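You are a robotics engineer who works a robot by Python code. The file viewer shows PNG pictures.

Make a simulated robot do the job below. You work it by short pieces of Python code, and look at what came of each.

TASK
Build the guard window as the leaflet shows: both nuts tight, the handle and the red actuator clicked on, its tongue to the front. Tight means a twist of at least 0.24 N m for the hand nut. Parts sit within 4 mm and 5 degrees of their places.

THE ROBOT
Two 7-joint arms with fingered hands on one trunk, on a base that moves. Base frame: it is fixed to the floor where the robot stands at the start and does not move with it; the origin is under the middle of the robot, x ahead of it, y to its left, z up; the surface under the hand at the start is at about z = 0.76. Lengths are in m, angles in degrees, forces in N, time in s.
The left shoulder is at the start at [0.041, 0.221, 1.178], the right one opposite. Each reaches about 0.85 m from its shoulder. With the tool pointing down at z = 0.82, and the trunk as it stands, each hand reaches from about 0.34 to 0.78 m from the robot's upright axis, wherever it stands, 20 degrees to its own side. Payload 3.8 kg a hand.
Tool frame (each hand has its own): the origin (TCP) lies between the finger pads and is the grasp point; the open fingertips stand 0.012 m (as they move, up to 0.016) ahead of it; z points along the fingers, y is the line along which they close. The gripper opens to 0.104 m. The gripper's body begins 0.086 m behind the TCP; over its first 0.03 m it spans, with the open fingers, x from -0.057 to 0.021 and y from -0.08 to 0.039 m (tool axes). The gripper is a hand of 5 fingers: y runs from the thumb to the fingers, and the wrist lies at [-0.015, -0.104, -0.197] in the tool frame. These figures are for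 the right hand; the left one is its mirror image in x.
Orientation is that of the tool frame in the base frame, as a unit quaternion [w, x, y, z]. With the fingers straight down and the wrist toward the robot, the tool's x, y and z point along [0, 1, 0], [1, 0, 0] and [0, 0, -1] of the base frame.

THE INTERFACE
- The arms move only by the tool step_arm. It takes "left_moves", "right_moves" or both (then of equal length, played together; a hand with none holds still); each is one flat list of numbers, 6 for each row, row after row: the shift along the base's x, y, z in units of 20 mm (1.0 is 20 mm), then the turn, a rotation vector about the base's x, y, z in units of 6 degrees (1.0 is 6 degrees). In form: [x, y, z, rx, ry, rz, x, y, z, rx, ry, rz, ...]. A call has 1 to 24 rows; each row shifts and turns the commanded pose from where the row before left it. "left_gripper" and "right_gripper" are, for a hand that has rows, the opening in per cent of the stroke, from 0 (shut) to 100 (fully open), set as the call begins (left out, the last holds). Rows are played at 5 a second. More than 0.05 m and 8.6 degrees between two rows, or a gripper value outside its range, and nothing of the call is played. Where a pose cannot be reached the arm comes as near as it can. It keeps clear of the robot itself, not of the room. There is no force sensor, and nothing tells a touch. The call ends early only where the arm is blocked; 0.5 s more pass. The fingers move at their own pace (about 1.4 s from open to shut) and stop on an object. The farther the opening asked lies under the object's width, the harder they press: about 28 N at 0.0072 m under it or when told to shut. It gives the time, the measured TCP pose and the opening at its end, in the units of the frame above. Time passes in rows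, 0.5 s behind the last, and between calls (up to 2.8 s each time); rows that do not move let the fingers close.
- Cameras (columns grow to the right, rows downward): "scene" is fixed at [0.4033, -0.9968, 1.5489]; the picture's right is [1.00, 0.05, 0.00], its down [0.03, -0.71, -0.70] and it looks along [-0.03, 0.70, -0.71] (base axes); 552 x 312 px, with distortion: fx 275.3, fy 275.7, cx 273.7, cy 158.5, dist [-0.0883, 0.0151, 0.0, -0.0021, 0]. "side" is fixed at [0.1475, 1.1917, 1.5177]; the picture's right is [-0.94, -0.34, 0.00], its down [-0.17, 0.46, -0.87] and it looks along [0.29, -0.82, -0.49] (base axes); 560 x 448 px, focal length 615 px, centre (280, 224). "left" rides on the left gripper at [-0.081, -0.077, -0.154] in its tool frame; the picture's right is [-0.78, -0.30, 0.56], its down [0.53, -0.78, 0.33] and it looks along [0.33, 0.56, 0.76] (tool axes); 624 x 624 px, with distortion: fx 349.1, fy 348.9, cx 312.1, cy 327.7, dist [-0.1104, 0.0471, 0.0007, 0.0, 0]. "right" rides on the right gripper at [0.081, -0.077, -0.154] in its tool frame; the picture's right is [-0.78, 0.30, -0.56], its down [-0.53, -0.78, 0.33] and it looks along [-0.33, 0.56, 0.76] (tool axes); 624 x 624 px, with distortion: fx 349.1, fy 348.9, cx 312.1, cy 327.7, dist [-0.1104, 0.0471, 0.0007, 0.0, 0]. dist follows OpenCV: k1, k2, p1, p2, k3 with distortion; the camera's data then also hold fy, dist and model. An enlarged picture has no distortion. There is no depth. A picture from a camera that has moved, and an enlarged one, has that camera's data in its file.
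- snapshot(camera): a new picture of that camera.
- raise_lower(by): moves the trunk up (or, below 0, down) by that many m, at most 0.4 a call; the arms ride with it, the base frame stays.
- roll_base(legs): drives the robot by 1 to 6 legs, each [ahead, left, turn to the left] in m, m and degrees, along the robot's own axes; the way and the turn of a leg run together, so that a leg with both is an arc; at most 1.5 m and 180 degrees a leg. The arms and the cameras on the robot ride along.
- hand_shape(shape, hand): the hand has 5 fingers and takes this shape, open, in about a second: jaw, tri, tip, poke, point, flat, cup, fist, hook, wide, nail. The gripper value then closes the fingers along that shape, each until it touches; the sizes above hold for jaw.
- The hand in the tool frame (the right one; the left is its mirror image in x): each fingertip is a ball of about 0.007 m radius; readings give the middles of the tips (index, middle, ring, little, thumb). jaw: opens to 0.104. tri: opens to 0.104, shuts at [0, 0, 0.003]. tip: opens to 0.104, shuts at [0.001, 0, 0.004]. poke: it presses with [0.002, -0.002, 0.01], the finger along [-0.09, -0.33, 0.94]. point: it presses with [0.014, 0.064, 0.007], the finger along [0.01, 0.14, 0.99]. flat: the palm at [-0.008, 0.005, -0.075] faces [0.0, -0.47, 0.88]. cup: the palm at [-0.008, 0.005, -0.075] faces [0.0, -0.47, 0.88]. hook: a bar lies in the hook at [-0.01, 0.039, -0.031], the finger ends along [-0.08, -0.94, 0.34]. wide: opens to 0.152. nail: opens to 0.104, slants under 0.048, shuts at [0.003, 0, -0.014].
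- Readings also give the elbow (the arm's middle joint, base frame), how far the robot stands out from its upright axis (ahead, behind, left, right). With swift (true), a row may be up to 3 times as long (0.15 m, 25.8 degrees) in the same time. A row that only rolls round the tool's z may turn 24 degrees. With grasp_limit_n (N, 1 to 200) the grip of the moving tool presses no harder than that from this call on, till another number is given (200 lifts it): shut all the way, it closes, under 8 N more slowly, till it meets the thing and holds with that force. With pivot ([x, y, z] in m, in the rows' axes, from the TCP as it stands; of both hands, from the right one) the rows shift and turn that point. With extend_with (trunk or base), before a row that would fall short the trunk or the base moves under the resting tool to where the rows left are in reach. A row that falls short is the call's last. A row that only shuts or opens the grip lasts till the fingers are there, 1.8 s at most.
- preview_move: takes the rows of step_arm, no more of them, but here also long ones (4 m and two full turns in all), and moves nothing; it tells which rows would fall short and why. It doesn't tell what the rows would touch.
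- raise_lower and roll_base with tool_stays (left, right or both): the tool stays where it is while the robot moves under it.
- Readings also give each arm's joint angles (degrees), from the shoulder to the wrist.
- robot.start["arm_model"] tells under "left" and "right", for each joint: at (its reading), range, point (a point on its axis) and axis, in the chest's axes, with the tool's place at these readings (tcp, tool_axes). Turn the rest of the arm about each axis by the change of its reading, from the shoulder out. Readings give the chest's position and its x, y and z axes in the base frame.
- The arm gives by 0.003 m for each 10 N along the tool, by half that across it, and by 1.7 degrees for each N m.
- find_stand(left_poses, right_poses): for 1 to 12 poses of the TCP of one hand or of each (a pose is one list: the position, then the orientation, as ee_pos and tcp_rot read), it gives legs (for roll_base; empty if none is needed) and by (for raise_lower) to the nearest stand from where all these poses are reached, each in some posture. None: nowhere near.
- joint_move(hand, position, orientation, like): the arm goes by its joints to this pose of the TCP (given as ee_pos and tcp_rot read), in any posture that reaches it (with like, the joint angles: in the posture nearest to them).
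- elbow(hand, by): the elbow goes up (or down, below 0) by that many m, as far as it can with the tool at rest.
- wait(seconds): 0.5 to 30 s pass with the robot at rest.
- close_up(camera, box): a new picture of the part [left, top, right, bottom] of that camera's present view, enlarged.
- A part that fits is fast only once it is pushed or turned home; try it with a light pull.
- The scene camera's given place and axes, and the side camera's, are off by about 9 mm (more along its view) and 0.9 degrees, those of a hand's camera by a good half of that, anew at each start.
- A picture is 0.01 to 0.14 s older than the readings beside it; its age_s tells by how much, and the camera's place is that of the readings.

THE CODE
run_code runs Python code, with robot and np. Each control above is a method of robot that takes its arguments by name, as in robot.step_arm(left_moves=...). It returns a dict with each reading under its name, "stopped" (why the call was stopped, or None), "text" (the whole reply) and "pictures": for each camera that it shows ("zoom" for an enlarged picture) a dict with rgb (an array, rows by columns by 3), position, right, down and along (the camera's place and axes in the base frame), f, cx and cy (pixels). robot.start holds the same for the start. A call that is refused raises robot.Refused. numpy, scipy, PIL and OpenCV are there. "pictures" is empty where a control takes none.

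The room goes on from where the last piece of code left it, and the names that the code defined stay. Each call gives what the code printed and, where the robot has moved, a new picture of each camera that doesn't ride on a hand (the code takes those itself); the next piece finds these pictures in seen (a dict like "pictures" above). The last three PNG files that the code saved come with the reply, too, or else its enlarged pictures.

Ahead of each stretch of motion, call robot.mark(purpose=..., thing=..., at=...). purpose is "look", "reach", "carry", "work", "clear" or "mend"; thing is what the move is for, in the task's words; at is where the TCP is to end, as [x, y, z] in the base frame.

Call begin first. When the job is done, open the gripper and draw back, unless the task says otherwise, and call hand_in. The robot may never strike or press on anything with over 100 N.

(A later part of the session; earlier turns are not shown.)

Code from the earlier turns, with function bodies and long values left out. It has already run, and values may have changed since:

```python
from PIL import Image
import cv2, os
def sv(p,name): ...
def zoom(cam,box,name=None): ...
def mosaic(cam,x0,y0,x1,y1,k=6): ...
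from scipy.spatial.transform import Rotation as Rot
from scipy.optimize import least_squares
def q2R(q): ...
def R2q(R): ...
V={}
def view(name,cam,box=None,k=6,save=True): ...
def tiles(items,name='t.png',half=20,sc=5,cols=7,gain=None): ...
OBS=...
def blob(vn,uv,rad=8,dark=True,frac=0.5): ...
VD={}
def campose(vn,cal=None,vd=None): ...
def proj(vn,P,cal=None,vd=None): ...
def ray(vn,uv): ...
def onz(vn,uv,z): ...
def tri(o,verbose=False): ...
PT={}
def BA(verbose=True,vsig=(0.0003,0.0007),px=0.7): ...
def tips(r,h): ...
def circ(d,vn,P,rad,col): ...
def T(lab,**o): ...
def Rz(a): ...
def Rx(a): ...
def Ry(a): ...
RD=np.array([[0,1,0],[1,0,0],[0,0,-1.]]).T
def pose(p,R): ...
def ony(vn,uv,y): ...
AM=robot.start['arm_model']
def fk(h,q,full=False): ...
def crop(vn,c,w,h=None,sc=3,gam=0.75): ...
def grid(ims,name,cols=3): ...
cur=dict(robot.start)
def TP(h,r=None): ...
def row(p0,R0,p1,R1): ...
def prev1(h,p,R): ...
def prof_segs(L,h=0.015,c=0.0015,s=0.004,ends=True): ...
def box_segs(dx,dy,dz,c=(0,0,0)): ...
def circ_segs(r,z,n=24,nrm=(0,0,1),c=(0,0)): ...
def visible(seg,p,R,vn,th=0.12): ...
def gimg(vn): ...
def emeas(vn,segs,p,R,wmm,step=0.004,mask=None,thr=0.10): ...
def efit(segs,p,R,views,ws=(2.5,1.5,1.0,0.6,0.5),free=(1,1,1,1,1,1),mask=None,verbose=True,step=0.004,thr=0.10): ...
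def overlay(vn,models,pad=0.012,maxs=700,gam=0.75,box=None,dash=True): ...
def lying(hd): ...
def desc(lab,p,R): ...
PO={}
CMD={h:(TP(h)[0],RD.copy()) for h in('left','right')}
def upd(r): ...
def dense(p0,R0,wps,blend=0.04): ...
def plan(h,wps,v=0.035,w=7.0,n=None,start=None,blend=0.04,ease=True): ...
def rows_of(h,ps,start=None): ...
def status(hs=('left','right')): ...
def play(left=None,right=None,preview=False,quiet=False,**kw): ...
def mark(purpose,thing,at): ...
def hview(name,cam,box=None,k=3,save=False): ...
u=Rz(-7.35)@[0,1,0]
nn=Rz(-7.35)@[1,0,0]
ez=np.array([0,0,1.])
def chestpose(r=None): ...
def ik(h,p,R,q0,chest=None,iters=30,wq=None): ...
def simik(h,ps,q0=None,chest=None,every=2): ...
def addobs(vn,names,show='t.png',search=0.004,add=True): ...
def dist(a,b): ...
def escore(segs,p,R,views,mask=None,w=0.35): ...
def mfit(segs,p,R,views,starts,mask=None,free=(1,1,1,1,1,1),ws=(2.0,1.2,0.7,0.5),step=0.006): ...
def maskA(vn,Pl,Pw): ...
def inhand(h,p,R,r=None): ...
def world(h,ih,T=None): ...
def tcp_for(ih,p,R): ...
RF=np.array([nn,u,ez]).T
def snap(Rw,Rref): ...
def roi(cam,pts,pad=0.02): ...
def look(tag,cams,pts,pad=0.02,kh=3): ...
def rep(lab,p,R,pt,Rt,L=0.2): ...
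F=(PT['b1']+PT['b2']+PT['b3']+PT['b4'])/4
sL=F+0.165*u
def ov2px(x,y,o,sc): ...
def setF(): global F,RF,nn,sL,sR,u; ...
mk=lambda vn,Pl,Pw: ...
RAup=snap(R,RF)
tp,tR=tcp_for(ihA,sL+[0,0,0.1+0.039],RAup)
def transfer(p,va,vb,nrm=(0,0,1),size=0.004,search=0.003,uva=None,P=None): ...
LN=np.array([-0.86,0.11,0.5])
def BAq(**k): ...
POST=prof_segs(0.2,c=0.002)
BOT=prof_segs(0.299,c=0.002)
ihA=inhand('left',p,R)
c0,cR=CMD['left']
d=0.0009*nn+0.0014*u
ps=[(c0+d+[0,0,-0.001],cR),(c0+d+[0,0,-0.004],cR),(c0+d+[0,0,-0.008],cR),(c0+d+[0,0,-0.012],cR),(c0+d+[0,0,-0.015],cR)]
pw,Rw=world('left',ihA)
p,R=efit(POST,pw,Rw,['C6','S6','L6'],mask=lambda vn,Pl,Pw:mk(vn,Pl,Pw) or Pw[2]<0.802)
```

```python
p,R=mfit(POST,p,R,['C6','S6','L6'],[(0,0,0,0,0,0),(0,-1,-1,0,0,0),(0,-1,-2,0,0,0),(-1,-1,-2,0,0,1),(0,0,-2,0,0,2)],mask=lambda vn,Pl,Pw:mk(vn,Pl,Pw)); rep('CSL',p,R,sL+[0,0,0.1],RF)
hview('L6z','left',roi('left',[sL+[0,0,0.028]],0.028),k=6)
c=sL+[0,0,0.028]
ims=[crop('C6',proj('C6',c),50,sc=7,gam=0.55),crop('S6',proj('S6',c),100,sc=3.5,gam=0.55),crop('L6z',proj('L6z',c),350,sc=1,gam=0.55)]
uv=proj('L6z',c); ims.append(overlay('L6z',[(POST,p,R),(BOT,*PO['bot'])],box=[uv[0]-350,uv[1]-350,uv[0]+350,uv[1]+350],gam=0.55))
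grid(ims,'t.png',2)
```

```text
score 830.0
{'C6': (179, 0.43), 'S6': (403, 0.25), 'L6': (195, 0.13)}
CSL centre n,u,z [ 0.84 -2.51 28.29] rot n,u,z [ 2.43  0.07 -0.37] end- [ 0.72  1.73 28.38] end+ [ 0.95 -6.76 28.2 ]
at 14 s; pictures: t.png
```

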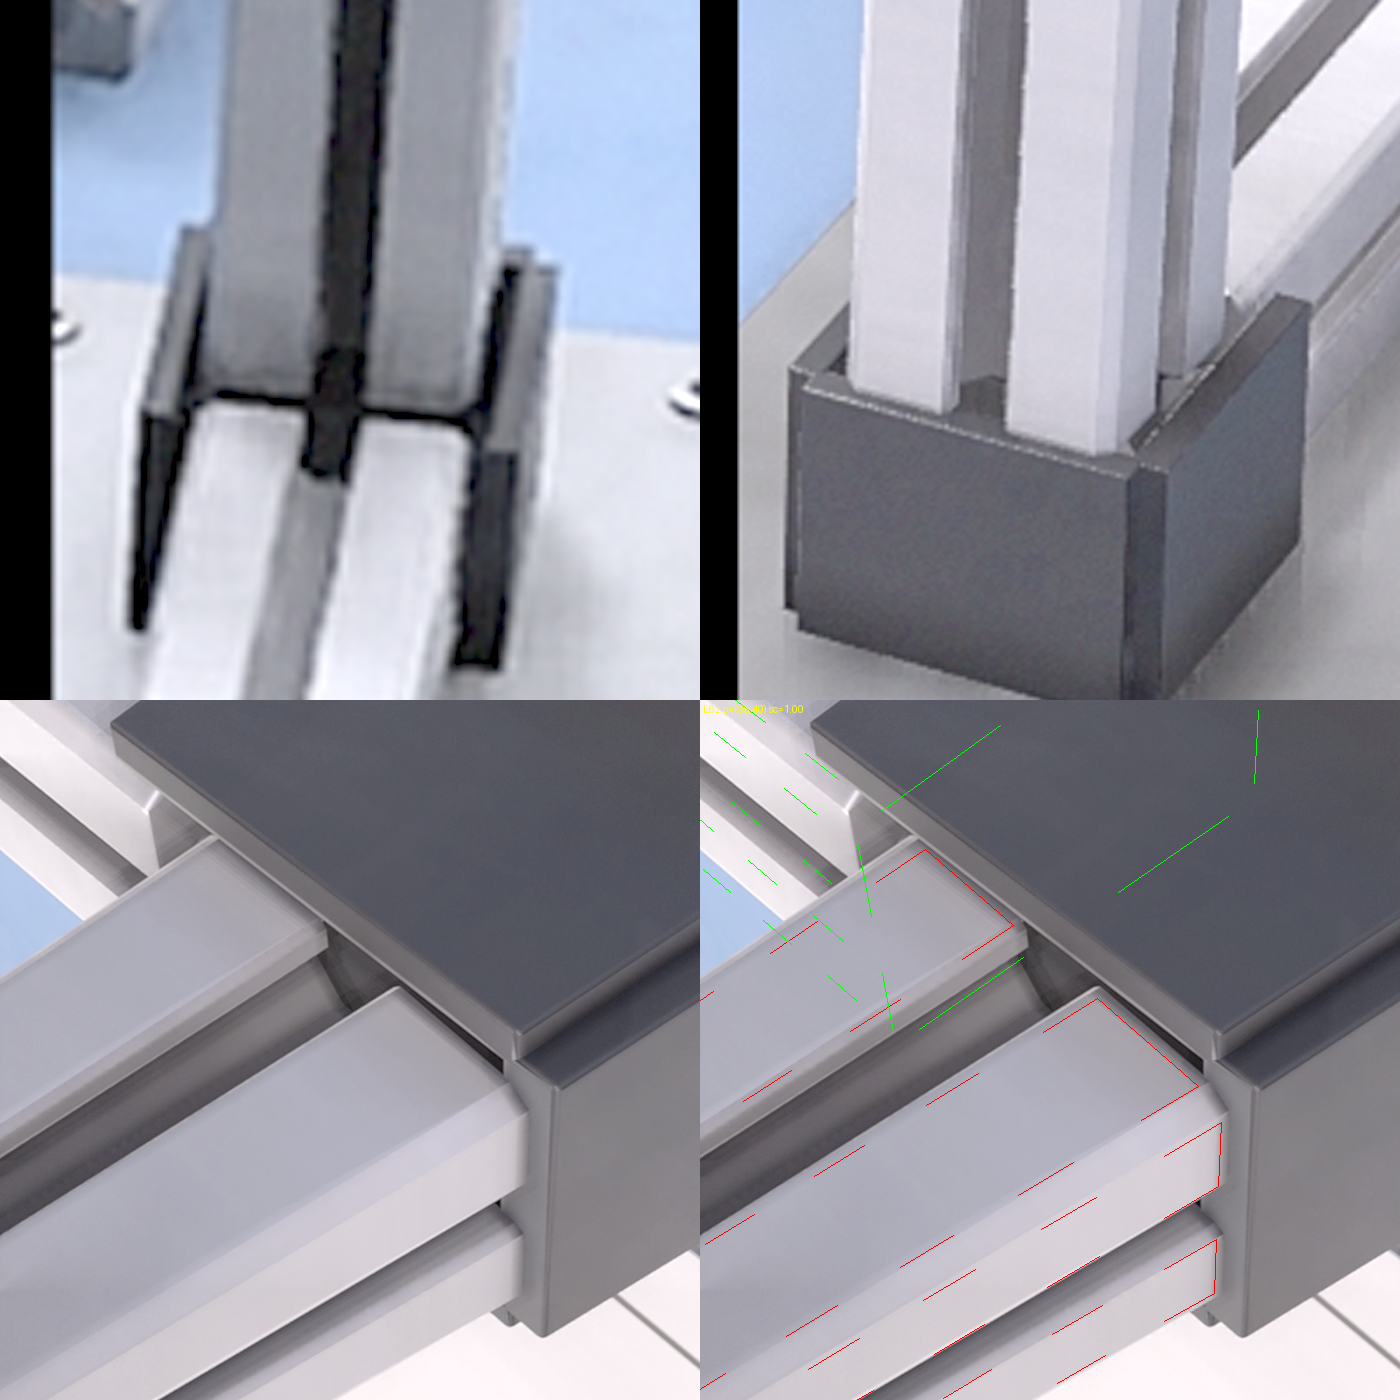

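```python
mark('mend','first post',CMD['left'][0]+[0,0,0.008])
c0,cR=CMD['left']
ps=[(c0+[0,0,0.005],cR),(c0+[0,0,0.0085]-0.0005*u,cR),(c0+[0,0,0.0085]-0.0014*u,cR),(c0+[0,0,0.0085]-0.0014*u,cR)]
r=play(ps); print(cur['left_fingertips'])
pw,Rw=world('left',ihA); rep('pred',pw,Rw,sL+[0,0,0.1],RF)
def measpost(tag,h,pw,Rw,sock,starts=None):
    vs=look(tag,['scene','side'],[pw+[0,0,0.15],sock],0.03)
    hn=h[0].upper()+tag; hview(hn,h,roi(h,[pw+0.02*ez,sock+0.01*ez],0.035),k=3)
    m=lambda vn,Pl,Pw:(vn[0] in 'LR' and Pw[2]>pw[2]+0.015) or Pw[2]<0.7985
    p,R=mfit(POST,pw,Rw,vs+[hn],starts or [(0,0,0,0,0,0),(0,-1,0,0,0,0),(0,1,0,0,0,0),(0,-1,0,1,0,0),(0,1,0,-1,0,0),(0,0,-1,0,0,0),(0,0,1,0,0,0)],mask=m); rep('meas',p,R,sock+[0,0,0.1],RF)
    c=sock+[0,0,0.028]; hview(hn+'z',h,roi(h,[c],0.028),k=6); uv=proj(hn+'z',c)
    grid([overlay(vn,[(POST,p,R)],pad=0.02,maxs=700) for vn in vs]+[overlay(hn+'z',[(POST,p,R)],box=[uv[0]-400,uv[1]-400,uv[0]+400,uv[1]+400],gam=0.55)],'t.png',3)
    return p,R
def grid(ims,name,cols=3):
    rows=[ims[i:i+cols] for i in range(0,len(ims),cols)]
    out=Image.new('RGB',(max(sum(i.width for i in r) for r in rows),sum(max(i.height for i in r) for r in rows))); y=0
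    for r in rows:
        x=0
        for im in r: out.paste(im,(x,y)); x+=im.width
        y+=max(i.height for i in r)
    out.save(name)
p,R=measpost('7','left',pw,Rw,sL)
```

```text
t 14.6 4 rows
left [0.4638 0.104  0.9243] err mm [-1.2  0.6 -1.5] deg [-0.04  0.09  0.14] w 0.0194 elbow [0.1698, 0.4784, 1.1368] q [84.2, 67.4, -123.7, 126.4, -78.5, -36.1, 48.9]
[[-0.0061, 0.017, 0.0036], [0.0104, 0.0172, 0.0036], [0.026, 0.0176, -0.0005], [0.0421, 0.0161, -0.012], [0.0013, -0.0209, 0.0025]]
pred centre n,u,z [-0.96  0.61 29.99] rot n,u,z [0.21 0.21 0.68] end- [-1.34  0.98 29.99] end+ [-0.59  0.25 29.99]
score 874.0
{'C7': (207, 0.49), 'S7': (405, 0.19), 'L7': (207, 0.16)}
meas centre n,u,z [-0.02  1.63 30.72] rot n,u,z [1.55 0.44 0.71] end- [-0.8   4.33 30.76] end+ [ 0.77 -1.07 30.68]
at 15 s; pictures: scene, side, t.png
```

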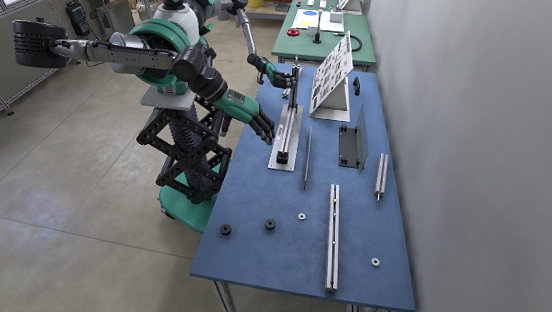

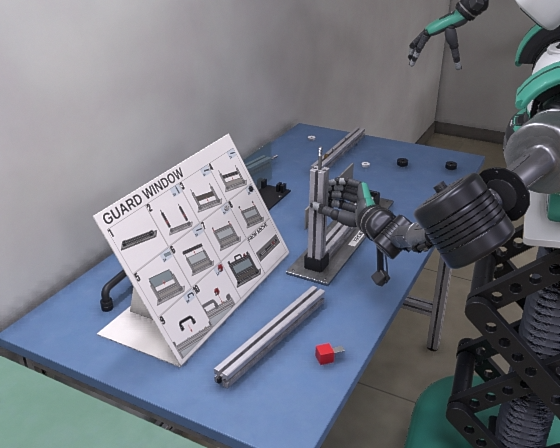

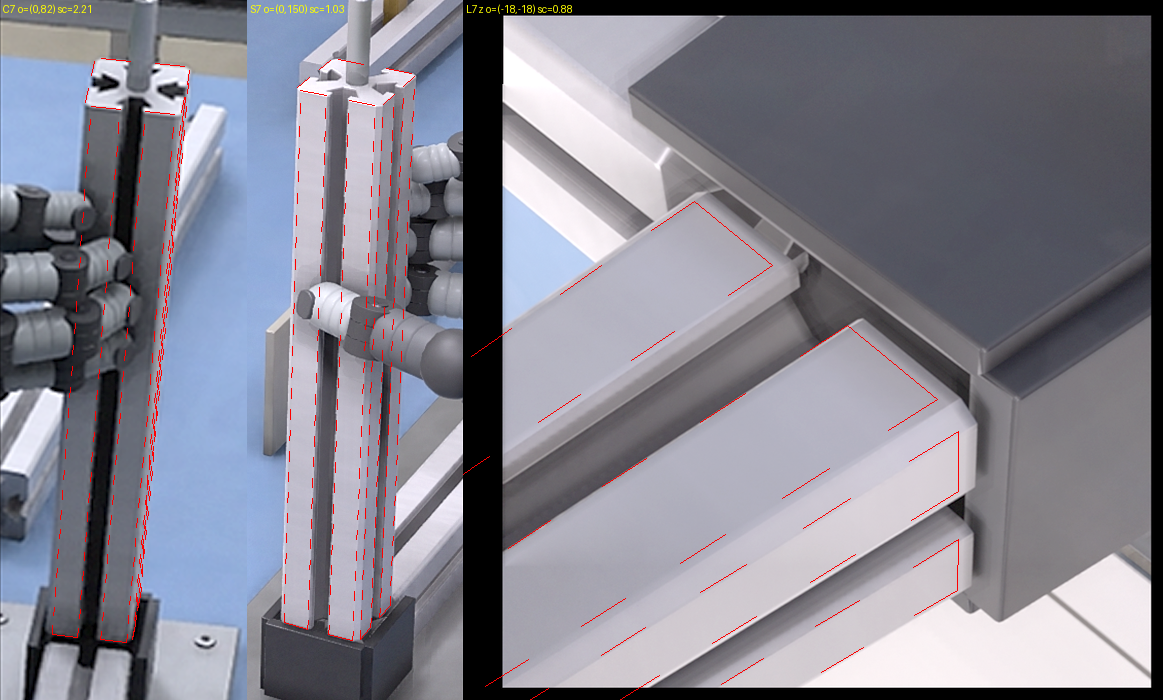

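```python
def correct(h,p,R,pt,Rt):
    """command that takes the held part from (p,R) to (pt,Rt), keeping the arm's present lag"""
    dR=Rt@R.T; tp,tR=TP(h); tp2=pt+dR@(tp-p); c0,cR=CMD[h]
    return c0+(tp2-tp),dR@cR
ihA=inhand('left',p,R)
c0,cR=CMD['left']
tp,tR=correct('left',p,R,sL+[0,0,0.1+0.0295]-0.0006*u,snap(R,RF))
ps=[(c0+[0,0,tp[2]-c0[2]],cR)]+plan('left',[(tp,tR)],n=3,start=(c0+[0,0,tp[2]-c0[2]],cR),ease=False); ps+=[ps[-1]]
r=play(ps)
pw,Rw=world('left',ihA); rep('pred',pw,Rw,sL+[0,0,0.1],RF)
p,R=measpost('8','left',pw,Rw,sL)
```

```text
t 15.9 5 rows
left [0.4643 0.1018 0.9218] err mm [-0.3 -0.1 -2.8] deg [0.07 0.07 0.19] w 0.0192 elbow [0.1711, 0.4797, 1.1332] q [83.5, 67.0, -123.6, 125.5, -81.3, -37.0, 52.2]
pred centre n,u,z [ 0.97 -1.13 28.21] rot n,u,z [ 0.11 -0.02  0.06] end- [ 1.   -0.93 28.21] end+ [ 0.95 -1.33 28.21]
score 798.0
{'C8': (203, 0.73), 'S8': (397, 0.24), 'L8': (99, 0.14)}
meas centre n,u,z [-0.1   0.19 29.38] rot n,u,z [ 0.31  0.16 -1.06] end- [-0.37  0.73 29.39] end+ [ 0.18 -0.35 29.38]
at 16 s; pictures: scene, side, t.png
```

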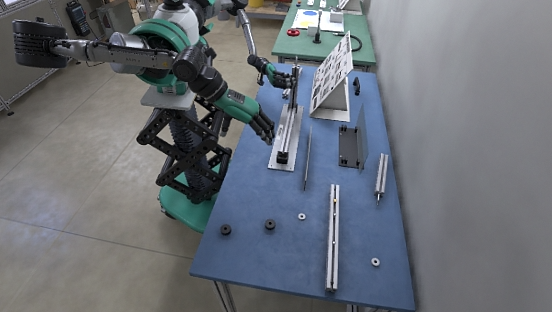

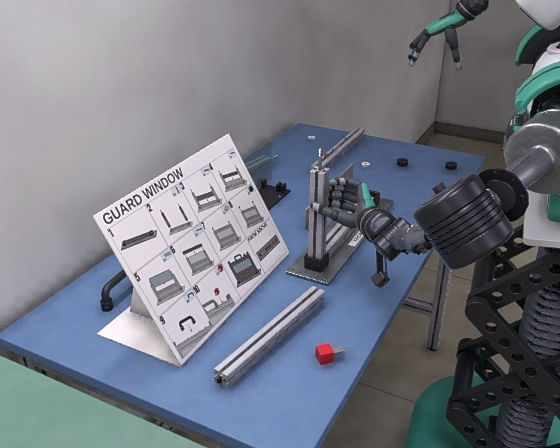

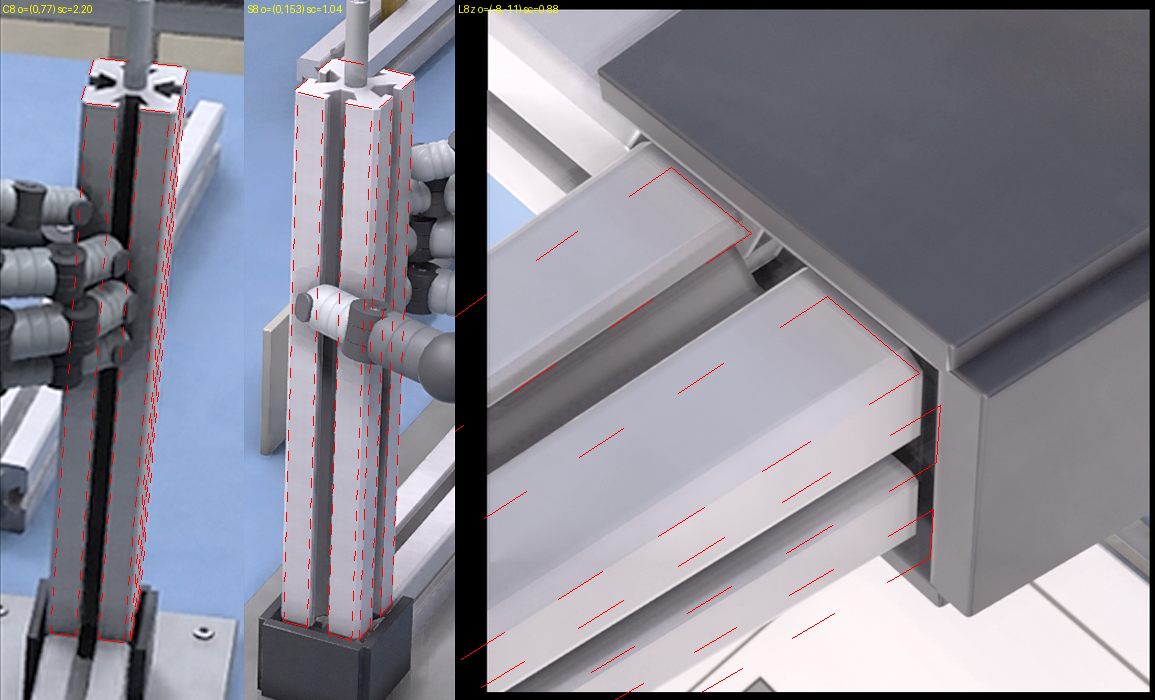

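```python
mark('carry','first post',CMD['left'][0]-[0,0,0.028])
c0,cR=CMD['left']
ps=[(c0-0.0005*nn+0.0003*u-[0,0,z],cR) for z in (0.002,0.005,0.009)]
r=play(ps)
e=TP('left')[0]-CMD['left'][0]
if e[2]<0.0005:
    c0,cR=CMD['left']
    r=play([(c0-[0,0,z],cR) for z in (0.005,0.011,0.017,0.021,0.023)])
pw,Rw=world('left',ihA); rep('pred',pw,Rw,sL+[0,0,0.1],RF); print(cur['left_fingertips'])
vs=look('9',['scene','side'],[pw+[0,0,0.15],sL],0.03)
p,R=efit(POST,sL+[0,0,0.1],RF,vs,mask=lambda vn,Pl,Pw:Pw[2]<0.80); rep('meas',p,R,sL+[0,0,0.1],RF)
grid([overlay(vn,[(POST,p,R)],pad=0.02,maxs=800) for vn in vs],'t.png')
```

```text
t 16.7 3 rows
left [0.4645 0.1022 0.9141] err mm [ 0.3 -0.1 -1.5] deg [0.07 0.07 0.19] w 0.0192 elbow [0.1723, 0.4764, 1.1287] q [82.3, 66.1, -123.7, 124.1, -82.8, -38.1, 53.1]
t 18.0 5 rows
left [0.4644 0.1023 0.8936] err mm [0.2 0.  1. ] deg [ 0.14 -0.11  0.27] w 0.0192 elbow [0.1836, 0.475, 1.119] q [79.4, 63.6, -123.8, 120.6, -85.2, -40.6, 54.7]
pred centre n,u,z [ 1.07 -0.58  0.02] rot n,u,z [ 0.2  -0.18  0.13] end- [ 1.38 -0.23  0.02] end+ [ 0.77 -0.94  0.02]
[[-0.0061, 0.017, 0.0036], [0.0104, 0.0172, 0.0036], [0.0267, 0.0171, -0.0008], [0.0421, 0.0157, -0.0133], [0.0, -0.0213, 0.0029]]
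{'C9': (173, 0.5), 'S9': (322, 0.25)}
meas centre n,u,z [ 0.57 -1.77  0.05] rot n,u,z [-0.77 -0.33 -0.91] end- [ 1.13 -3.12  0.06] end+ [ 0.   -0.42  0.04]
at 18 s; pictures: scene, side, t.png
```

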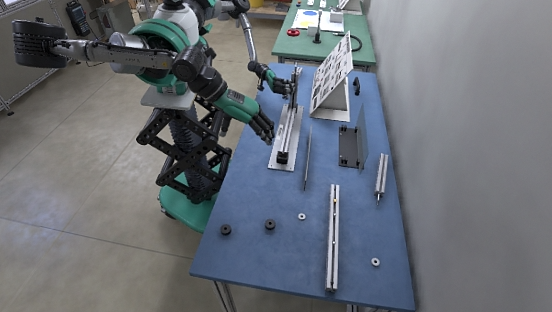

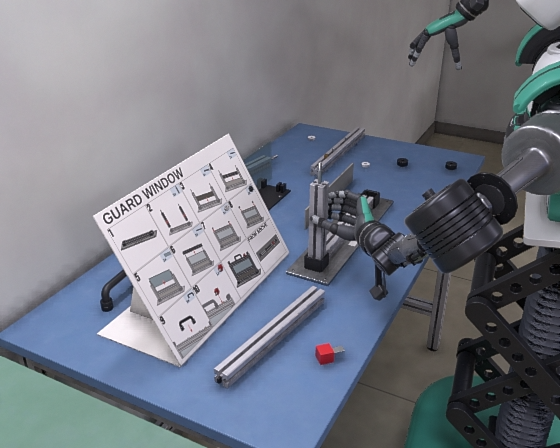

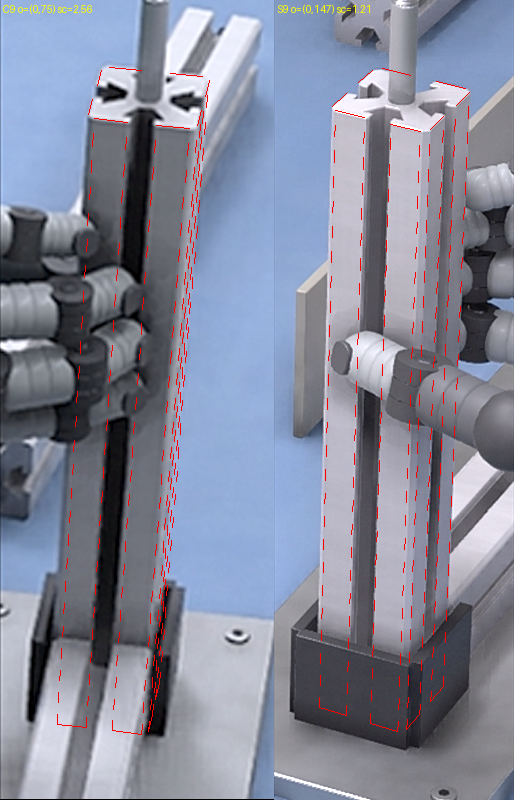

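```python
c0,cR=CMD['left']
park=np.array([0.2,0.51,1.04])
ps=plan('left',[(c0-0.06*nn+[0,0,0.01],cR,0.03),(np.array([0.3,0.36,1.0]),Rot.from_rotvec(0.6*Rot.from_matrix(RD@cR.T).as_rotvec()).as_matrix()@cR,0.1),(park,RD)],v=0.04,w=7.5)
play(ps,preview=True); simik('left',ps,every=3)
```

```text
20 rows; left hand would fall short: row 6, 7, 8, 9, 10, 11, 12, 13, 14, 15, 16, 17, 18, 19, 20 (row 6: joint 4 at its end (1 is at the shoulder); short by 0.024 m and 6.0 degrees; another posture of the arm reaches the last pose; with extend_with the robot looks for a place from which the rows are in reach)
left fingertips at the last pose, as now bent (base frame): [[0.216, 0.504, 1.035], [0.216, 0.52, 1.035], [0.216, 0.537, 1.04], [0.215, 0.552, 1.052], [0.178, 0.51, 1.036]]
0 [0.443 0.105 0.896] [  79.   66. -125.  124.  -86.  -41.   53.] err 0.0 elbow [0.168 0.478 1.123] wrist [0.265 0.238 0.919]
3 [0.384 0.159 0.922] [  79.   85. -129.  139.  -86.  -41.   56.] err 0.0 elbow [0.08  0.51  1.148] wrist [0.191 0.266 0.956]
6 [0.354 0.23  0.949] [ 101.  116. -147.  144. -106.  -24.   88.] err 23.4 elbow [-0.069  0.491  1.146] wrist [0.159 0.318 0.984]
9 [0.324 0.301 0.977] [  95.  137. -128.  144. -164.  -16.  172.] err 48.7 elbow [-0.159  0.436  1.166] wrist [0.137 0.393 1.028]
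12 [0.289 0.371 1.001] [  33.  147.  -79.  144. -112.  -35.  172.] err 44.1 elbow [-0.06   0.404  1.386] wrist [0.124 0.448 1.117]
15 [0.249 0.436 1.02 ] [ 91. 147. -85. 144. -79.  39. 153.] err 30.6 elbow [-0.188  0.404  1.201] wrist [0.138 0.45  1.192]
18 [0.206 0.5   1.037] [132. 147. -88. 133. -88.  89. 164.] err 5.9 elbow [-0.145  0.404  1.046] wrist [0.101 0.513 1.236]
19 [0.2  0.51 1.04] [132. 147. -87. 131. -88.  91. 164.] err 0.0 elbow [-0.147  0.405  1.049] wrist [0.096 0.525 1.237]
at 18 s; pictures: scene, side
```

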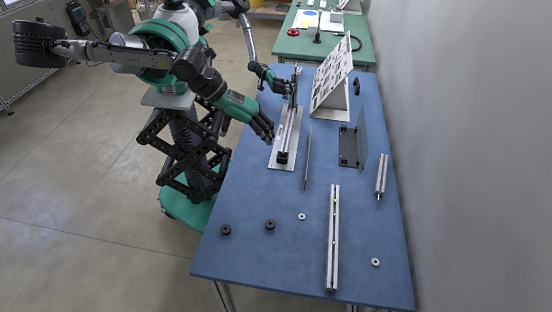

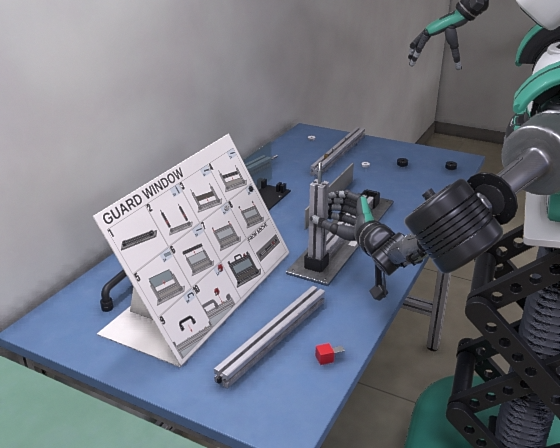

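```python
WR={'left':np.array([0.015,-0.104,-0.197]),'right':np.array([-0.015,-0.104,-0.197])}
def byw(h,w,R): return np.array(w,float)-R@WR[h]
def mixR(A,B,t): return Rot.from_rotvec(t*Rot.from_matrix(B@A.T).as_rotvec()).as_matrix()@A
Rpk=Rz(-16)@RD
wp=[(c0-0.045*nn+[0,0,0.005],cR,0.02)]
for t,w in [(0.3,[0.25,0.36,0.97]),(0.7,[0.2,0.48,1.09]),(1,[0.12,0.55,1.2])]:
    Rm=mixR(cR,Rpk,t); wp.append((byw('left',w,Rm),Rm,0.06))
ps=plan('left',wp,v=0.04,w=7.5)
play(ps,preview=True); simik('left',ps,every=2)
```

```text
18 rows; every row is in reach
left fingertips at the last pose, as now bent (base frame): [[0.23, 0.496, 0.998], [0.234, 0.512, 0.998], [0.239, 0.528, 1.003], [0.242, 0.543, 1.015], [0.195, 0.512, 0.999]]
0 [0.443 0.105 0.895] [  79.   66. -125.  124.  -87.  -41.   53.] err 0.0 elbow [0.169 0.478 1.122] wrist [0.265 0.238 0.918]
2 [0.428 0.162 0.897] [  80.   78. -127.  129.  -89.  -39.   63.] err 0.0 elbow [0.115 0.501 1.141] wrist [0.24  0.278 0.934]
4 [0.438 0.234 0.897] [  84.   90. -126.  129.  -90.  -31.   79.] err 0.0 elbow [0.062 0.512 1.158] wrist [0.243 0.327 0.955]
6 [0.432 0.298 0.903] [  87.  101. -123.  130.  -90.  -20.   95.] err 0.0 elbow [0.004 0.512 1.17 ] wrist [0.237 0.371 0.985]
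8 [0.408 0.35  0.914] [  87.  113. -116.  133.  -92.   -8.  110.] err 0.0 elbow [-0.052  0.499  1.182] wrist [0.22  0.405 1.022]
10 [0.38  0.4   0.926] [  59.  120.  -89.  133. -109.   -8.  150.] err 0.0 elbow [-0.056  0.488  1.253] wrist [0.206 0.444 1.06 ]
12 [0.344 0.442 0.943] [  13.  139.  -62.  132. -100.  -31.  172.] err 0.0 elbow [0.03  0.431 1.384] wrist [0.19  0.479 1.101]
14 [0.288 0.474 0.969] [ 22. 147. -71. 139. -94. -23. 172.] err 38.3 elbow [-0.014  0.403  1.404] wrist [0.148 0.467 1.124]
16 [0.229 0.501 0.997] [ 78. 145. -83. 127. -52.  48. 130.] err 0.0 elbow [-0.17   0.413  1.254] wrist [0.127 0.542 1.191]
17 [0.216 0.507 1.003] [ 77. 146. -82. 125. -51.  51. 131.] err 0.0 elbow [-0.172  0.408  1.259] wrist [0.12 0.55 1.2 ]
at 18 s; pictures: scene, side
```

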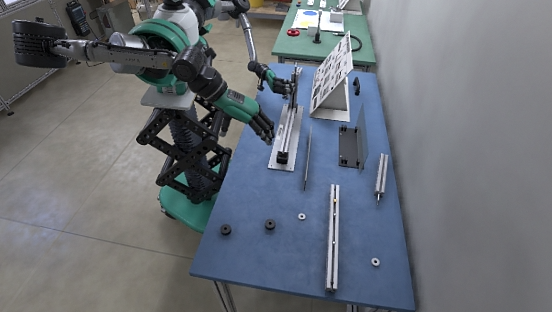

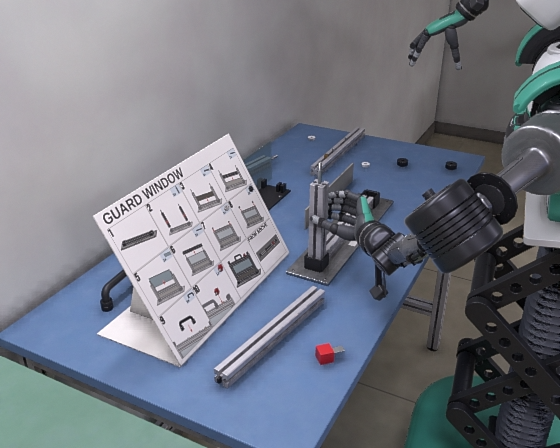

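```python
wp=[(c0-0.065*nn+[0,0,0.005],cR,0.015)]
for t,w in [(0.3,[0.22,0.39,0.96]),(0.7,[0.19,0.52,1.07]),(1,[0.12,0.61,1.17])]:
    Rm=mixR(cR,Rpk,t); wp.append((byw('left',w,Rm),Rm,0.06))
ps=plan('left',wp,v=0.04,w=7.5)
t=robot.preview_move(left_moves=rows_of('left',ps))['text']; print(t)
if 'every row' in t:
    mark('clear','first post',ps[-1][0])
    play([CMD['left']],left_gripper=55)
    play(ps)
    vs=look('10',['scene','side'],[sL+[0,0,0.25],sL],0.03)
    p,R=efit(POST,sL+[0,0,0.1],RF,vs,mask=lambda vn,Pl,Pw:Pw[2]<0.80); rep('meas',p,R,sL+[0,0,0.1],RF)
    grid([overlay(vn,[(POST,p,R)],pad=0.02,maxs=800) for vn in vs],'t.png')
```

```text
left hand would fall short: row 15, 16, 17, 18, 19 (row 15: joint 2, 7 at its end (1 is at the shoulder); short by 0.031 m and 7.0 degrees; another posture of the arm reaches the last pose; with extend_with the robot looks for a place from which the rows are in reach)
left fingertips at the last pose, as now bent (base frame): [[0.23, 0.556, 0.967], [0.234, 0.572, 0.967], [0.239, 0.588, 0.972], [0.242, 0.603, 0.984], [0.195, 0.572, 0.968]]
at 18 s; pictures: scene, side
```

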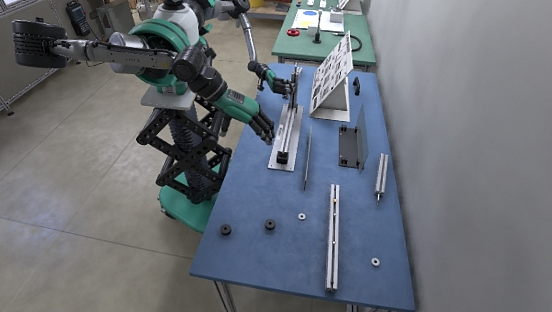

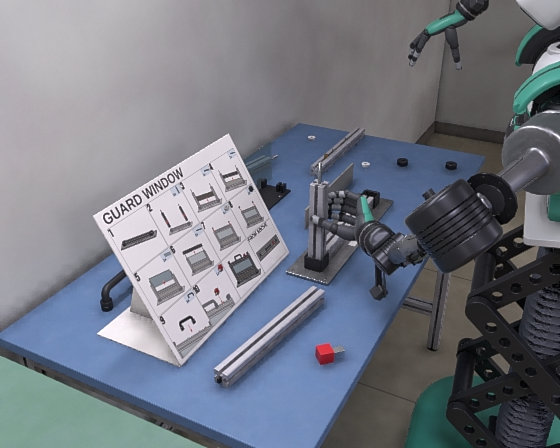

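```python
def postures(h,p,R,chest=None,n=60,seed=0):
    rng=np.array(AM[h]['range']); rs=np.random.RandomState(seed); out=[]
    for i in range(n):
        q,e,pts=ik(h,p,R,rng[:,0]+rs.rand(7)*(rng[:,1]-rng[:,0]),chest,iters=60)
        if e<1e-4: out.append((q,pts))
    return out
def margin(h,q): rng=np.array(AM[h]['range']); return np.minimum(q-rng[:,0],rng[:,1]-q).min()
def nearest(h,p,R,qref,chest=None,w=None):
    """posture at the pose nearest to qref, keeping off the limits"""
    c,C=chest or chestpose(); pl=C.T@(p-c); Rl=C.T@R; rng=np.array(AM[h]['range']); w=np.ones(7) if w is None else np.array(w)
    def f(q):
        P,RR=fk(h,q); m=np.minimum(q-rng[:,0],rng[:,1]-q)
        return np.concatenate([(pl-P)*2e4,Rot.from_matrix(Rl@RR.T).as_rotvec()*4e3,(q-qref)*0.05*w,np.maximum(0,15-m)*0.5])
    q0,_,_=ik(h,p,R,qref,chest,iters=60)
    q=least_squares(f,np.clip(q0,rng[:,0]+0.01,rng[:,1]-0.01),bounds=(rng[:,0],rng[:,1])).x
    P,RR,pts,_=fk(h,q,True); return q,np.linalg.norm(P-pl),pts@C.T+c
def fkw(h,q,chest=None):
    c,C=chest or chestpose(); P,RR,pts,_=fk(h,q,True); U,_,Wt=np.linalg.svd(C@RR); return C@P+c,U@Wt,pts@C.T+c
p1=c0-0.065*nn+[0,0,0.005]
q1=simik('left',plan('left',[(p1,cR)]),every=0); print(q1)
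for w,yaw in [([0.12,0.58,1.15],-16),([0.14,0.56,1.15],0),([0.14,0.56,1.15],20),([0.18,0.55,1.15],30)]:
    Rm=Rz(yaw)@RD; pp=byw('left',w,Rm)
    q2,e,pts=nearest('left',pp,Rm,np.array([20,50,-20,110,-20,-70,20.])); print(yaw,pp,q2.round(0),e,pts[3])
    wp=[(p1,cR,0.015)]+[fkw('left',q1+(q2-q1)*t)[:2]+(0.05,) for t in (0.25,0.5,0.75)]+[(pp,Rm)]
    ps=plan('left',wp,v=0.042,w=7.5); print([x[0].round(2).tolist() for x in wp])
    print(len(ps),robot.preview_move(left_moves=rows_of('left',ps[:24]))['text'].split('\n')[0]); print(simik('left',ps,every=0).round(0))
```

```text
[  76.9485   71.2821 -128.2254  129.8838  -89.7378  -42.9889   49.732 ]
-16 [0.2158 0.5369 0.953 ] [ -26.   29.   75.  118.   80. -101.  -42.] 2.866477877006221e-07 [-0.0816  0.389   0.9728]
[[0.4, 0.11, 0.9], [0.54, 0.17, 1.01], [0.55, 0.32, 0.99], [0.43, 0.45, 0.92], [0.22, 0.54, 0.95]]
25 every row is in reach
[ 96. 141. -95. 118. 114. -58. -48.]
0 [0.244 0.545 0.953] [ -17.   27.   71.  122.   65. -101.  -29.] 2.531639338125258e-07 [-0.0476  0.3786  0.9489]
[[0.4, 0.11, 0.9], [0.54, 0.15, 1.03], [0.57, 0.3, 1.05], [0.46, 0.45, 0.97], [0.24, 0.55, 0.95]]
25 every row is in reach
[ 91. 139. -94. 122. 104. -47. -24.]
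20 [0.2429 0.5815 0.953 ] [ -10.   25.   71.  122.   50. -100.  -18.] 2.2363256607141019e-07 [-0.0227  0.3701  0.9356]
[[0.4, 0.11, 0.9], [0.54, 0.14, 1.06], [0.57, 0.31, 1.1], [0.47, 0.48, 1.01], [0.24, 0.58, 0.95]]
26 every row is in reach
[ 88. 139. -93. 122.  89. -43.   4.]
30 [0.2776 0.589  0.953 ] [  -3.   26.   64.  121.   37. -100.   -9.] 1.893550960746002e-07 [0.0126 0.3711 0.9298]
[[0.4, 0.11, 0.9], [0.54, 0.14, 1.07], [0.58, 0.3, 1.13], [0.49, 0.48, 1.05], [0.28, 0.59, 0.95]]
26 every row is in reach
[ 87. 132. -91. 121.  75. -45.  26.]
at 18 s; pictures: scene, side
```

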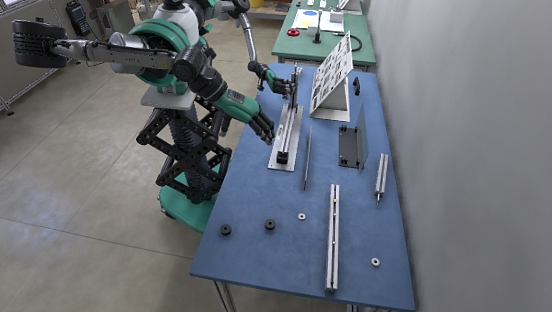

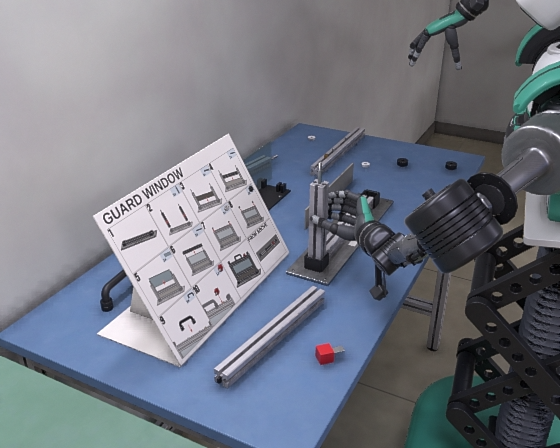

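```python
Rend=Rz(10)@RD
wp=[(p1,cR,0.015),(np.array([0.41,0.2,0.89]),mixR(cR,Rz(0)@RD,0.55),0.05),(np.array([0.42,0.32,0.89]),Rz(5)@RD,0.08),(np.array([0.36,0.5,0.92]),Rend,0.08),(np.array([0.24,0.57,0.96]),Rend)]
ps=plan('left',wp,v=0.042,w=7.8)
play(ps,preview=True); simik('left',ps,every=2)
```

```text
28 rows; left hand would fall short: row 6, 7 (row 6: joint 4 at its end (1 is at the shoulder); short by 0.012 m and 8.0 degrees; another posture of the arm reaches the last pose; with extend_with the robot looks for a place from which the rows are in reach)
left fingertips at the last pose, as now bent (base frame): [[0.257, 0.567, 0.955], [0.254, 0.583, 0.955], [0.251, 0.6, 0.96], [0.248, 0.614, 0.972], [0.218, 0.566, 0.956]]
0 [0.442 0.105 0.894] [  79.   66. -125.  124.  -87.  -41.   53.] err 0.0 elbow [0.168 0.478 1.122] wrist [0.264 0.238 0.917]
2 [0.401 0.121 0.897] [  76.   72. -127.  132.  -84.  -45.   50.] err 0.0 elbow [0.139 0.491 1.125] wrist [0.215 0.241 0.925]
4 [0.403 0.14  0.895] [  75.   74. -126.  135.  -72.  -50.   52.] err 0.0 elbow [0.132 0.494 1.126] wrist [0.204 0.233 0.938]
6 [0.405 0.159 0.893] [  75.   75. -124.  139.  -59.  -53.   55.] err 0.0 elbow [0.125 0.497 1.129] wrist [0.202 0.227 0.956]
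8 [0.407 0.178 0.892] [  76.   77. -121.  142.  -45.  -56.   58.] err 0.0 elbow [0.119 0.5   1.135] wrist [0.206 0.223 0.978]
10 [0.409 0.197 0.891] [  79.   79. -118.  144.  -30.  -57.   61.] err 0.0 elbow [0.112 0.503 1.143] wrist [0.217 0.224 1.002]
12 [0.412 0.226 0.89 ] [  87.   83. -120.  144.  -14.  -56.   65.] err 0.9 elbow [0.098 0.507 1.156] wrist [0.235 0.238 1.025]
14 [0.415 0.256 0.89 ] [  91.   87. -116.  143.    4.  -55.   66.] err 0.0 elbow [0.079 0.511 1.163] wrist [0.256 0.258 1.048]
16 [0.416 0.285 0.89 ] [  94.   90. -113.  139.   23.  -53.   64.] err 0.0 elbow [0.064 0.513 1.168] wrist [0.281 0.285 1.069]
18 [0.415 0.315 0.892] [  97.   93. -110.  134.   42.  -54.   61.] err 0.0 elbow [0.053 0.514 1.17 ] wrist [0.305 0.319 1.087]
20 [0.398 0.385 0.901] [  98.  104. -108.  131.   53.  -50.   47.] err 0.0 elbow [-0.004  0.511  1.17 ] wrist [0.293 0.387 1.098]
22 [0.371 0.46  0.914] [  98.  115. -104.  126.   65.  -47.   29.] err 0.0 elbow [-0.056  0.498  1.171] wrist [0.266 0.459 1.111]
24 [0.321 0.52  0.933] [  97.  126. -100.  123.   78.  -46.   10.] err 0.0 elbow [-0.108  0.474  1.173] wrist [0.216 0.517 1.13 ]
26 [0.255 0.561 0.955] [ 98. 138. -96. 122.  91. -50.  -8.] err 0.0 elbow [-0.157  0.438  1.172] wrist [0.15  0.558 1.152]
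27 [0.24 0.57 0.96] [ 98. 140. -95. 121.  94. -52. -12.] err 0.0 elbow [-0.165  0.431  1.17 ] wrist [0.135 0.567 1.157]
at 18 s; pictures: scene, side
```

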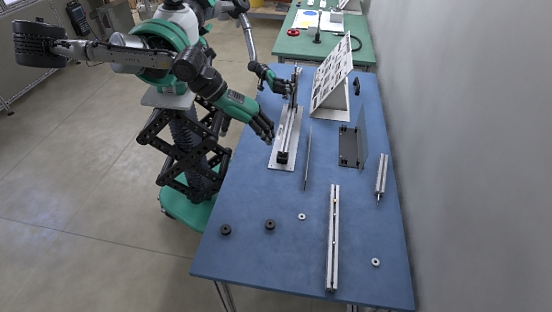

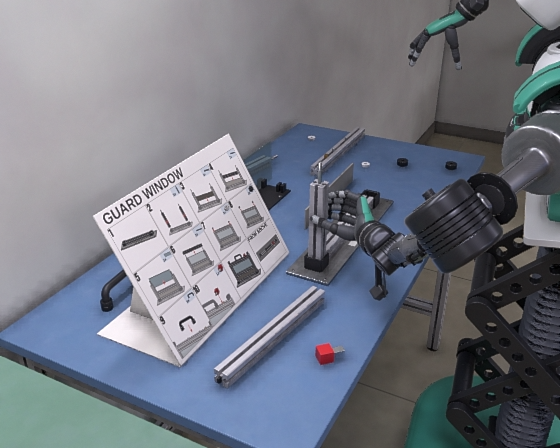

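```python
def handballs(h,g):
    B=[]
    for x,z in((0.006,0.004),(-0.011,0.004),(-0.027,0),(-0.043,-0.013)):
        B+=[(x,g,z,0.008),(x,g+0.005,z-0.02,0.009),(x,0.6*g+0.02,z*0.5-0.045,0.010),(x,0.3*g+0.018,-0.065,0.011),(x*0.9,0.018,-0.085,0.014),(x*0.8,-0.008,-0.105,0.02)]
    B+=[(0,-g,0.003,0.008),(0,-g-0.005,-0.02,0.01),(0,-0.6*g-0.02,-0.05,0.012),(-0.003,-0.2*g-0.04,-0.08,0.018),(-0.015,-0.045,-0.12,0.036),(-0.015,-0.07,-0.153,0.045),(-0.015,-0.104,-0.197,0.05),(0.085,-0.083,-0.162,0.024),(0.05,-0.08,-0.16,0.015)]
    B=np.array(B); 
    if h=='left': B[:,0]*=-1
    return B
def obox(c,R,d): return (np.array(c,float),R,np.array(d,float)/2)
lfc=(np.array([0.5445,0.0685,0.765])+np.array([0.749,0.466,1.026]))/2
lup=np.array([0.6937,0.0472,1.0251])-[0.5445,0.0685,0.7648]; lL=np.linalg.norm(lup); lup/=lL
OB={'table':obox([0.567,-0.045,0.745],RF,[0.64,1.30,0.03]),
 'wall':obox(np.array([0.9657,0.5297,1.0])+0.05*nn-0.6*u,RF,[0.1,3,2]),
 'leaflet':obox(lfc,np.array([np.cross(u,lup),u,lup]).T,[0.008,0.425,lL]),
 'base':obox(F+[0,0,0.011],RF,[0.04,0.37,0.038]),
 'postL':obox(sL+[0,0,0.1],RF,[0.03,0.03,0.2]),'studL':obox(sL+[0,0,0.225],RF,[0.008,0.008,0.05]),
 'kick':obox([0.5253,-0.2063,0.788],Rz(-6.8),[0.005,0.314,0.055]),
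 'pane':obox([0.7415,-0.1275,0.824],RF,[0.005,0.314,0.117]),
 'mid':obox(PO['mid'][0],Rz(-16.2),[0.03,0.314,0.03]),
 'top':obox(PO['top'][0]+[0,0,0.005],Rz(-7.4),[0.03,0.36,0.04]),
 'act':obox([0.372,0.39,0.775],Rz(20),[0.03,0.03,0.03])}
def bdist(P,b):
    c,R,H=b; q=np.abs((P-c)@R)-H; return np.linalg.norm(np.maximum(q,0),axis=-1)+np.minimum(q.max(-1),0)
def check(h,ps,g=0.035,skip=(),arm=True,q0=None,chest=None,held=None,show=0.04):
    B=handballs(h,g); best={}; q=np.array(q0 if q0 is not None else cur[h+'_joint angles'],float); mm=1e9; me=0
    for i,(p,R) in enumerate(ps):
        P=B[:,:3]@R.T+p; rad=B[:,3]; lab=['hand%d'%j for j in range(len(B))]
        if arm:
            q,e,pts=ik(h,p,R,q,chest); mm=min(mm,margin(h,q)); me=max(me,e)
            A=[pts[3]+(pts[5]-pts[3])*t for t in np.linspace(0,0.9,8)]+[pts[1]+(pts[3]-pts[1])*t for t in (0.5,0.75)]
            P=np.vstack([P,A]); rad=np.concatenate([rad,[0.065]+[0.035]*7+[0.04]*2]); lab+=['elbow']+['fore']*7+['upper']*2
        if held is not None:
            Hh=held@R.T+p; P=np.vstack([P,Hh]); rad=np.concatenate([rad,np.zeros(len(Hh))]); lab+=['held']*len(Hh)
        for k,b in OB.items():
            if k in skip: continue
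            d=bdist(P,b)-rad; j=d.argmin()
            if k not in best or d[j]<best[k][0]: best[k]=(d[j],i,lab[j])
    print('clear:',{k:(round(v[0]*1e3),v[1],v[2]) for k,v in best.items() if v[0]<show},'| q_end',q.round(0),'min margin',round(mm),'err',round(me*1e3,1))
    return q
wp=[(p1,cR,0.015),(np.array([0.425,0.25,0.875]),mixR(cR,Rz(0)@RD,0.55),0.05),(np.array([0.41,0.38,0.89]),Rz(5)@RD,0.08),(np.array([0.24,0.57,0.96]),Rend)]
ps=plan('left',wp,v=0.045,w=8.2,n=24)
play(ps,preview=True); check('left',ps[1:],g=0.036)
```

```text
24 rows; every row is in reach
left fingertips at the last pose, as now bent (base frame): [[0.257, 0.567, 0.954], [0.254, 0.583, 0.954], [0.251, 0.599, 0.959], [0.248, 0.614, 0.971], [0.218, 0.566, 0.955]]
clear: {'postL': (26, 3, 'hand6')} | q_end [ 91. 140. -93. 121.  98. -47. -13.] min margin 4 err 0.0
at 18 s; pictures: scene, side
```

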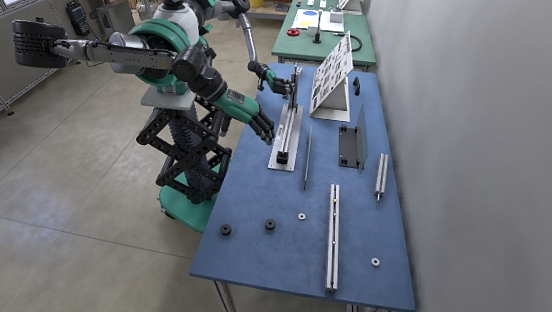

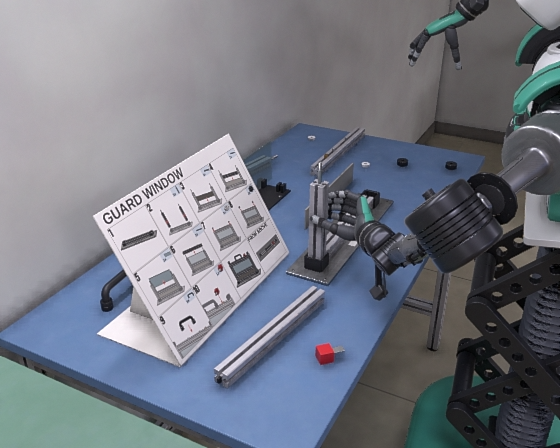

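```python
mark('clear','first post',ps[-1][0])
play([CMD['left']],left_gripper=55)
play(ps)
vs=look('10',['scene','side'],[sL+[0,0,0.25],sL],0.03)
p,R=efit(POST,sL+[0,0,0.1],RF,vs,mask=lambda vn,Pl,Pw:Pw[2]<0.80); rep('meas',p,R,sL+[0,0,0.1],RF)
grid([overlay(vn,[(POST,p,R)],pad=0.02,maxs=800) for vn in vs],'t.png')
```

```text
t 19.6 1 rows
left [0.464  0.1018 0.8902] err mm [-0.2 -0.5 -2.4] deg [0.   0.23 0.28] w 0.0573 elbow [0.1819, 0.4731, 1.1189] q [79.3, 63.5, -123.9, 120.4, -85.3, -40.6, 54.9]
t 24.9 24 rows
left [0.239  0.5704 0.9576] err mm [-1.   0.4 -2.4] deg [-0.18  0.15  0.14] w 0.0574 elbow [-0.1607, 0.431, 1.2031] q [89.1, 140.0, -92.0, 120.8, 99.4, -45.3, -13.0]
{'C10': (174, 0.61), 'S10': (340, 0.18)}
meas centre n,u,z [ 0.52 -1.65  0.08] rot n,u,z [-0.75 -0.33 -1.28] end- [ 1.09 -2.96  0.09] end+ [-0.04 -0.33  0.07]
at 25 s; pictures: scene, side, t.png
```

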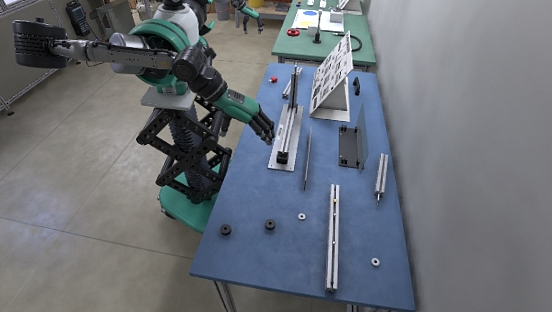

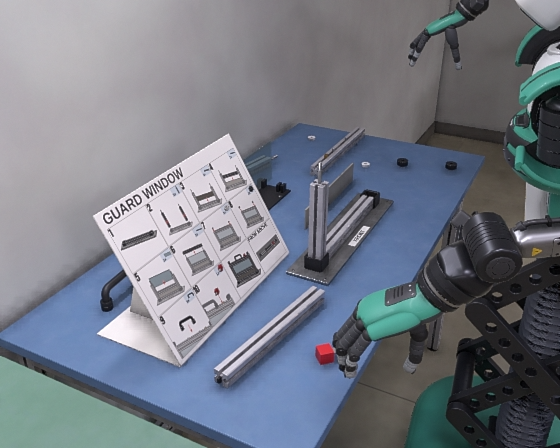

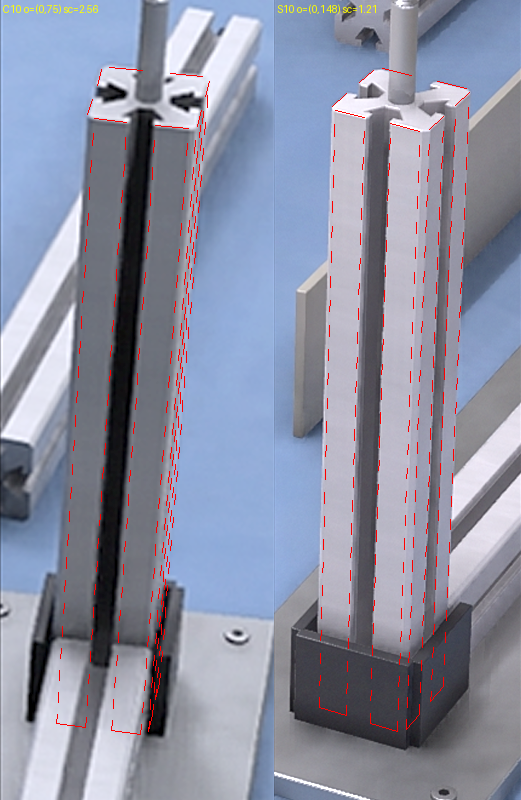

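```python
def resync(r,hs=('left','right')):
    """after base, trunk or joint moves: carry the commanded poses along with the readings"""
    old={h:TP(h) for h in hs}; upd(r)
    for h in hs:
        p1,R1=TP(h); p0,R0=old[h]; dR=R1@R0.T
        CMD[h]=(p1+(CMD[h][0]-p0),dR@CMD[h][1])
pB,RB=efit(POST,*PO['B'],['C0','L0','R0','L1']); desc('B',pB,RB); PO['B']=(pB,RB)
gB=pB-RB[:,2]*0.04; gB[2]=0.781
mark('reach','second post',gB)
r=robot.roll_base(legs=[[0.045,-0.08,0]]); resync(r); print(r['stopped'],r['robot x, y, heading'],r['time'])
r=robot.raise_lower(by=-0.1); resync(r); print(r['text']); status()
```

```text
{'C0': (229, 0.32), 'L0': (412, 0.32), 'R0': (411, 0.34), 'L1': (373, 0.12)}
B [ 0.8018 -0.2825  0.7756] axis [0.3094 0.9509 0.0002] heading -18.02 x [ 0.9508 -0.3094  0.0171]
None [0.0463, -0.0794, 0.0] 26.6
time: 28.4
left_ee_pos: [0.2844, 0.4906, 0.8591]
left_tcp_rot: [0.0, 0.642, 0.767, -0.001]
left_gripper_width: 0.0574
left_shape: jaw
left_fingertips: [[-0.0059, 0.0352, 0.0034], [0.0114, 0.0363, 0.0038], [0.028, 0.0366, -0.0004], [0.0434, 0.0379, -0.0124], [-0.0003, -0.0373, 0.0032]]
left_joint angles: [91.9, 146.9, -89.7, 122.6, 107.8, -44.1, -20.9]
left_elbow: [-0.0998, 0.3272, 1.1133]
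right_ee_pos: [0.3725, -0.5252, 0.9885]
right_tcp_rot: [0.002, 0.707, 0.707, 0.002]
right_gripper_width: 0.1036
right_shape: jaw
right_fingertips: [[0.0054, 0.0581, 0.0029], [-0.0107, 0.059, 0.0039], [-0.0281, 0.0583, 0.0], [-0.0429, 0.0567, -0.0188], [-0.0008, -0.0592, 0.002]]
right_joint angles: [80.5, 139.2, -55.0, 132.8, 116.1, -54.5, -0.8]
right_elbow: [-0.0589, -0.5101, 1.1607]
trunk travel left (down, up): [-0.154, 0.302]
robot x, y, heading: [0.0462, -0.0793, 0.0]
stands out: [0.403, 0.362, 0.636, 0.508]
chest position: [0.0828, -0.0806, 1.0764]
chest axes: [[0.9716, 0.0001, -0.2367], [-0.0001, 1.0, -0.0002], [0.2367, 0.0002, 0.9716]]
left [0.2844 0.4906 0.8591] err mm [-1.   0.4 -2.4] deg [-0.18  0.15  0.14] w 0.0574 elbow [-0.0998, 0.3272, 1.1133] q [91.9, 146.9, -89.7, 122.6, 107.8, -44.1, -20.9]
right [ 0.3725 -0.5252  0.9885] err mm [ 1.  -1.1  0.4] deg [ 0. -0.  0.] w 0.1036 elbow [-0.0589, -0.5101, 1.1607] q [80.5, 139.2, -55.0, 132.8, 116.1, -54.5, -0.8]
at 28 s; pictures: scene, side
```

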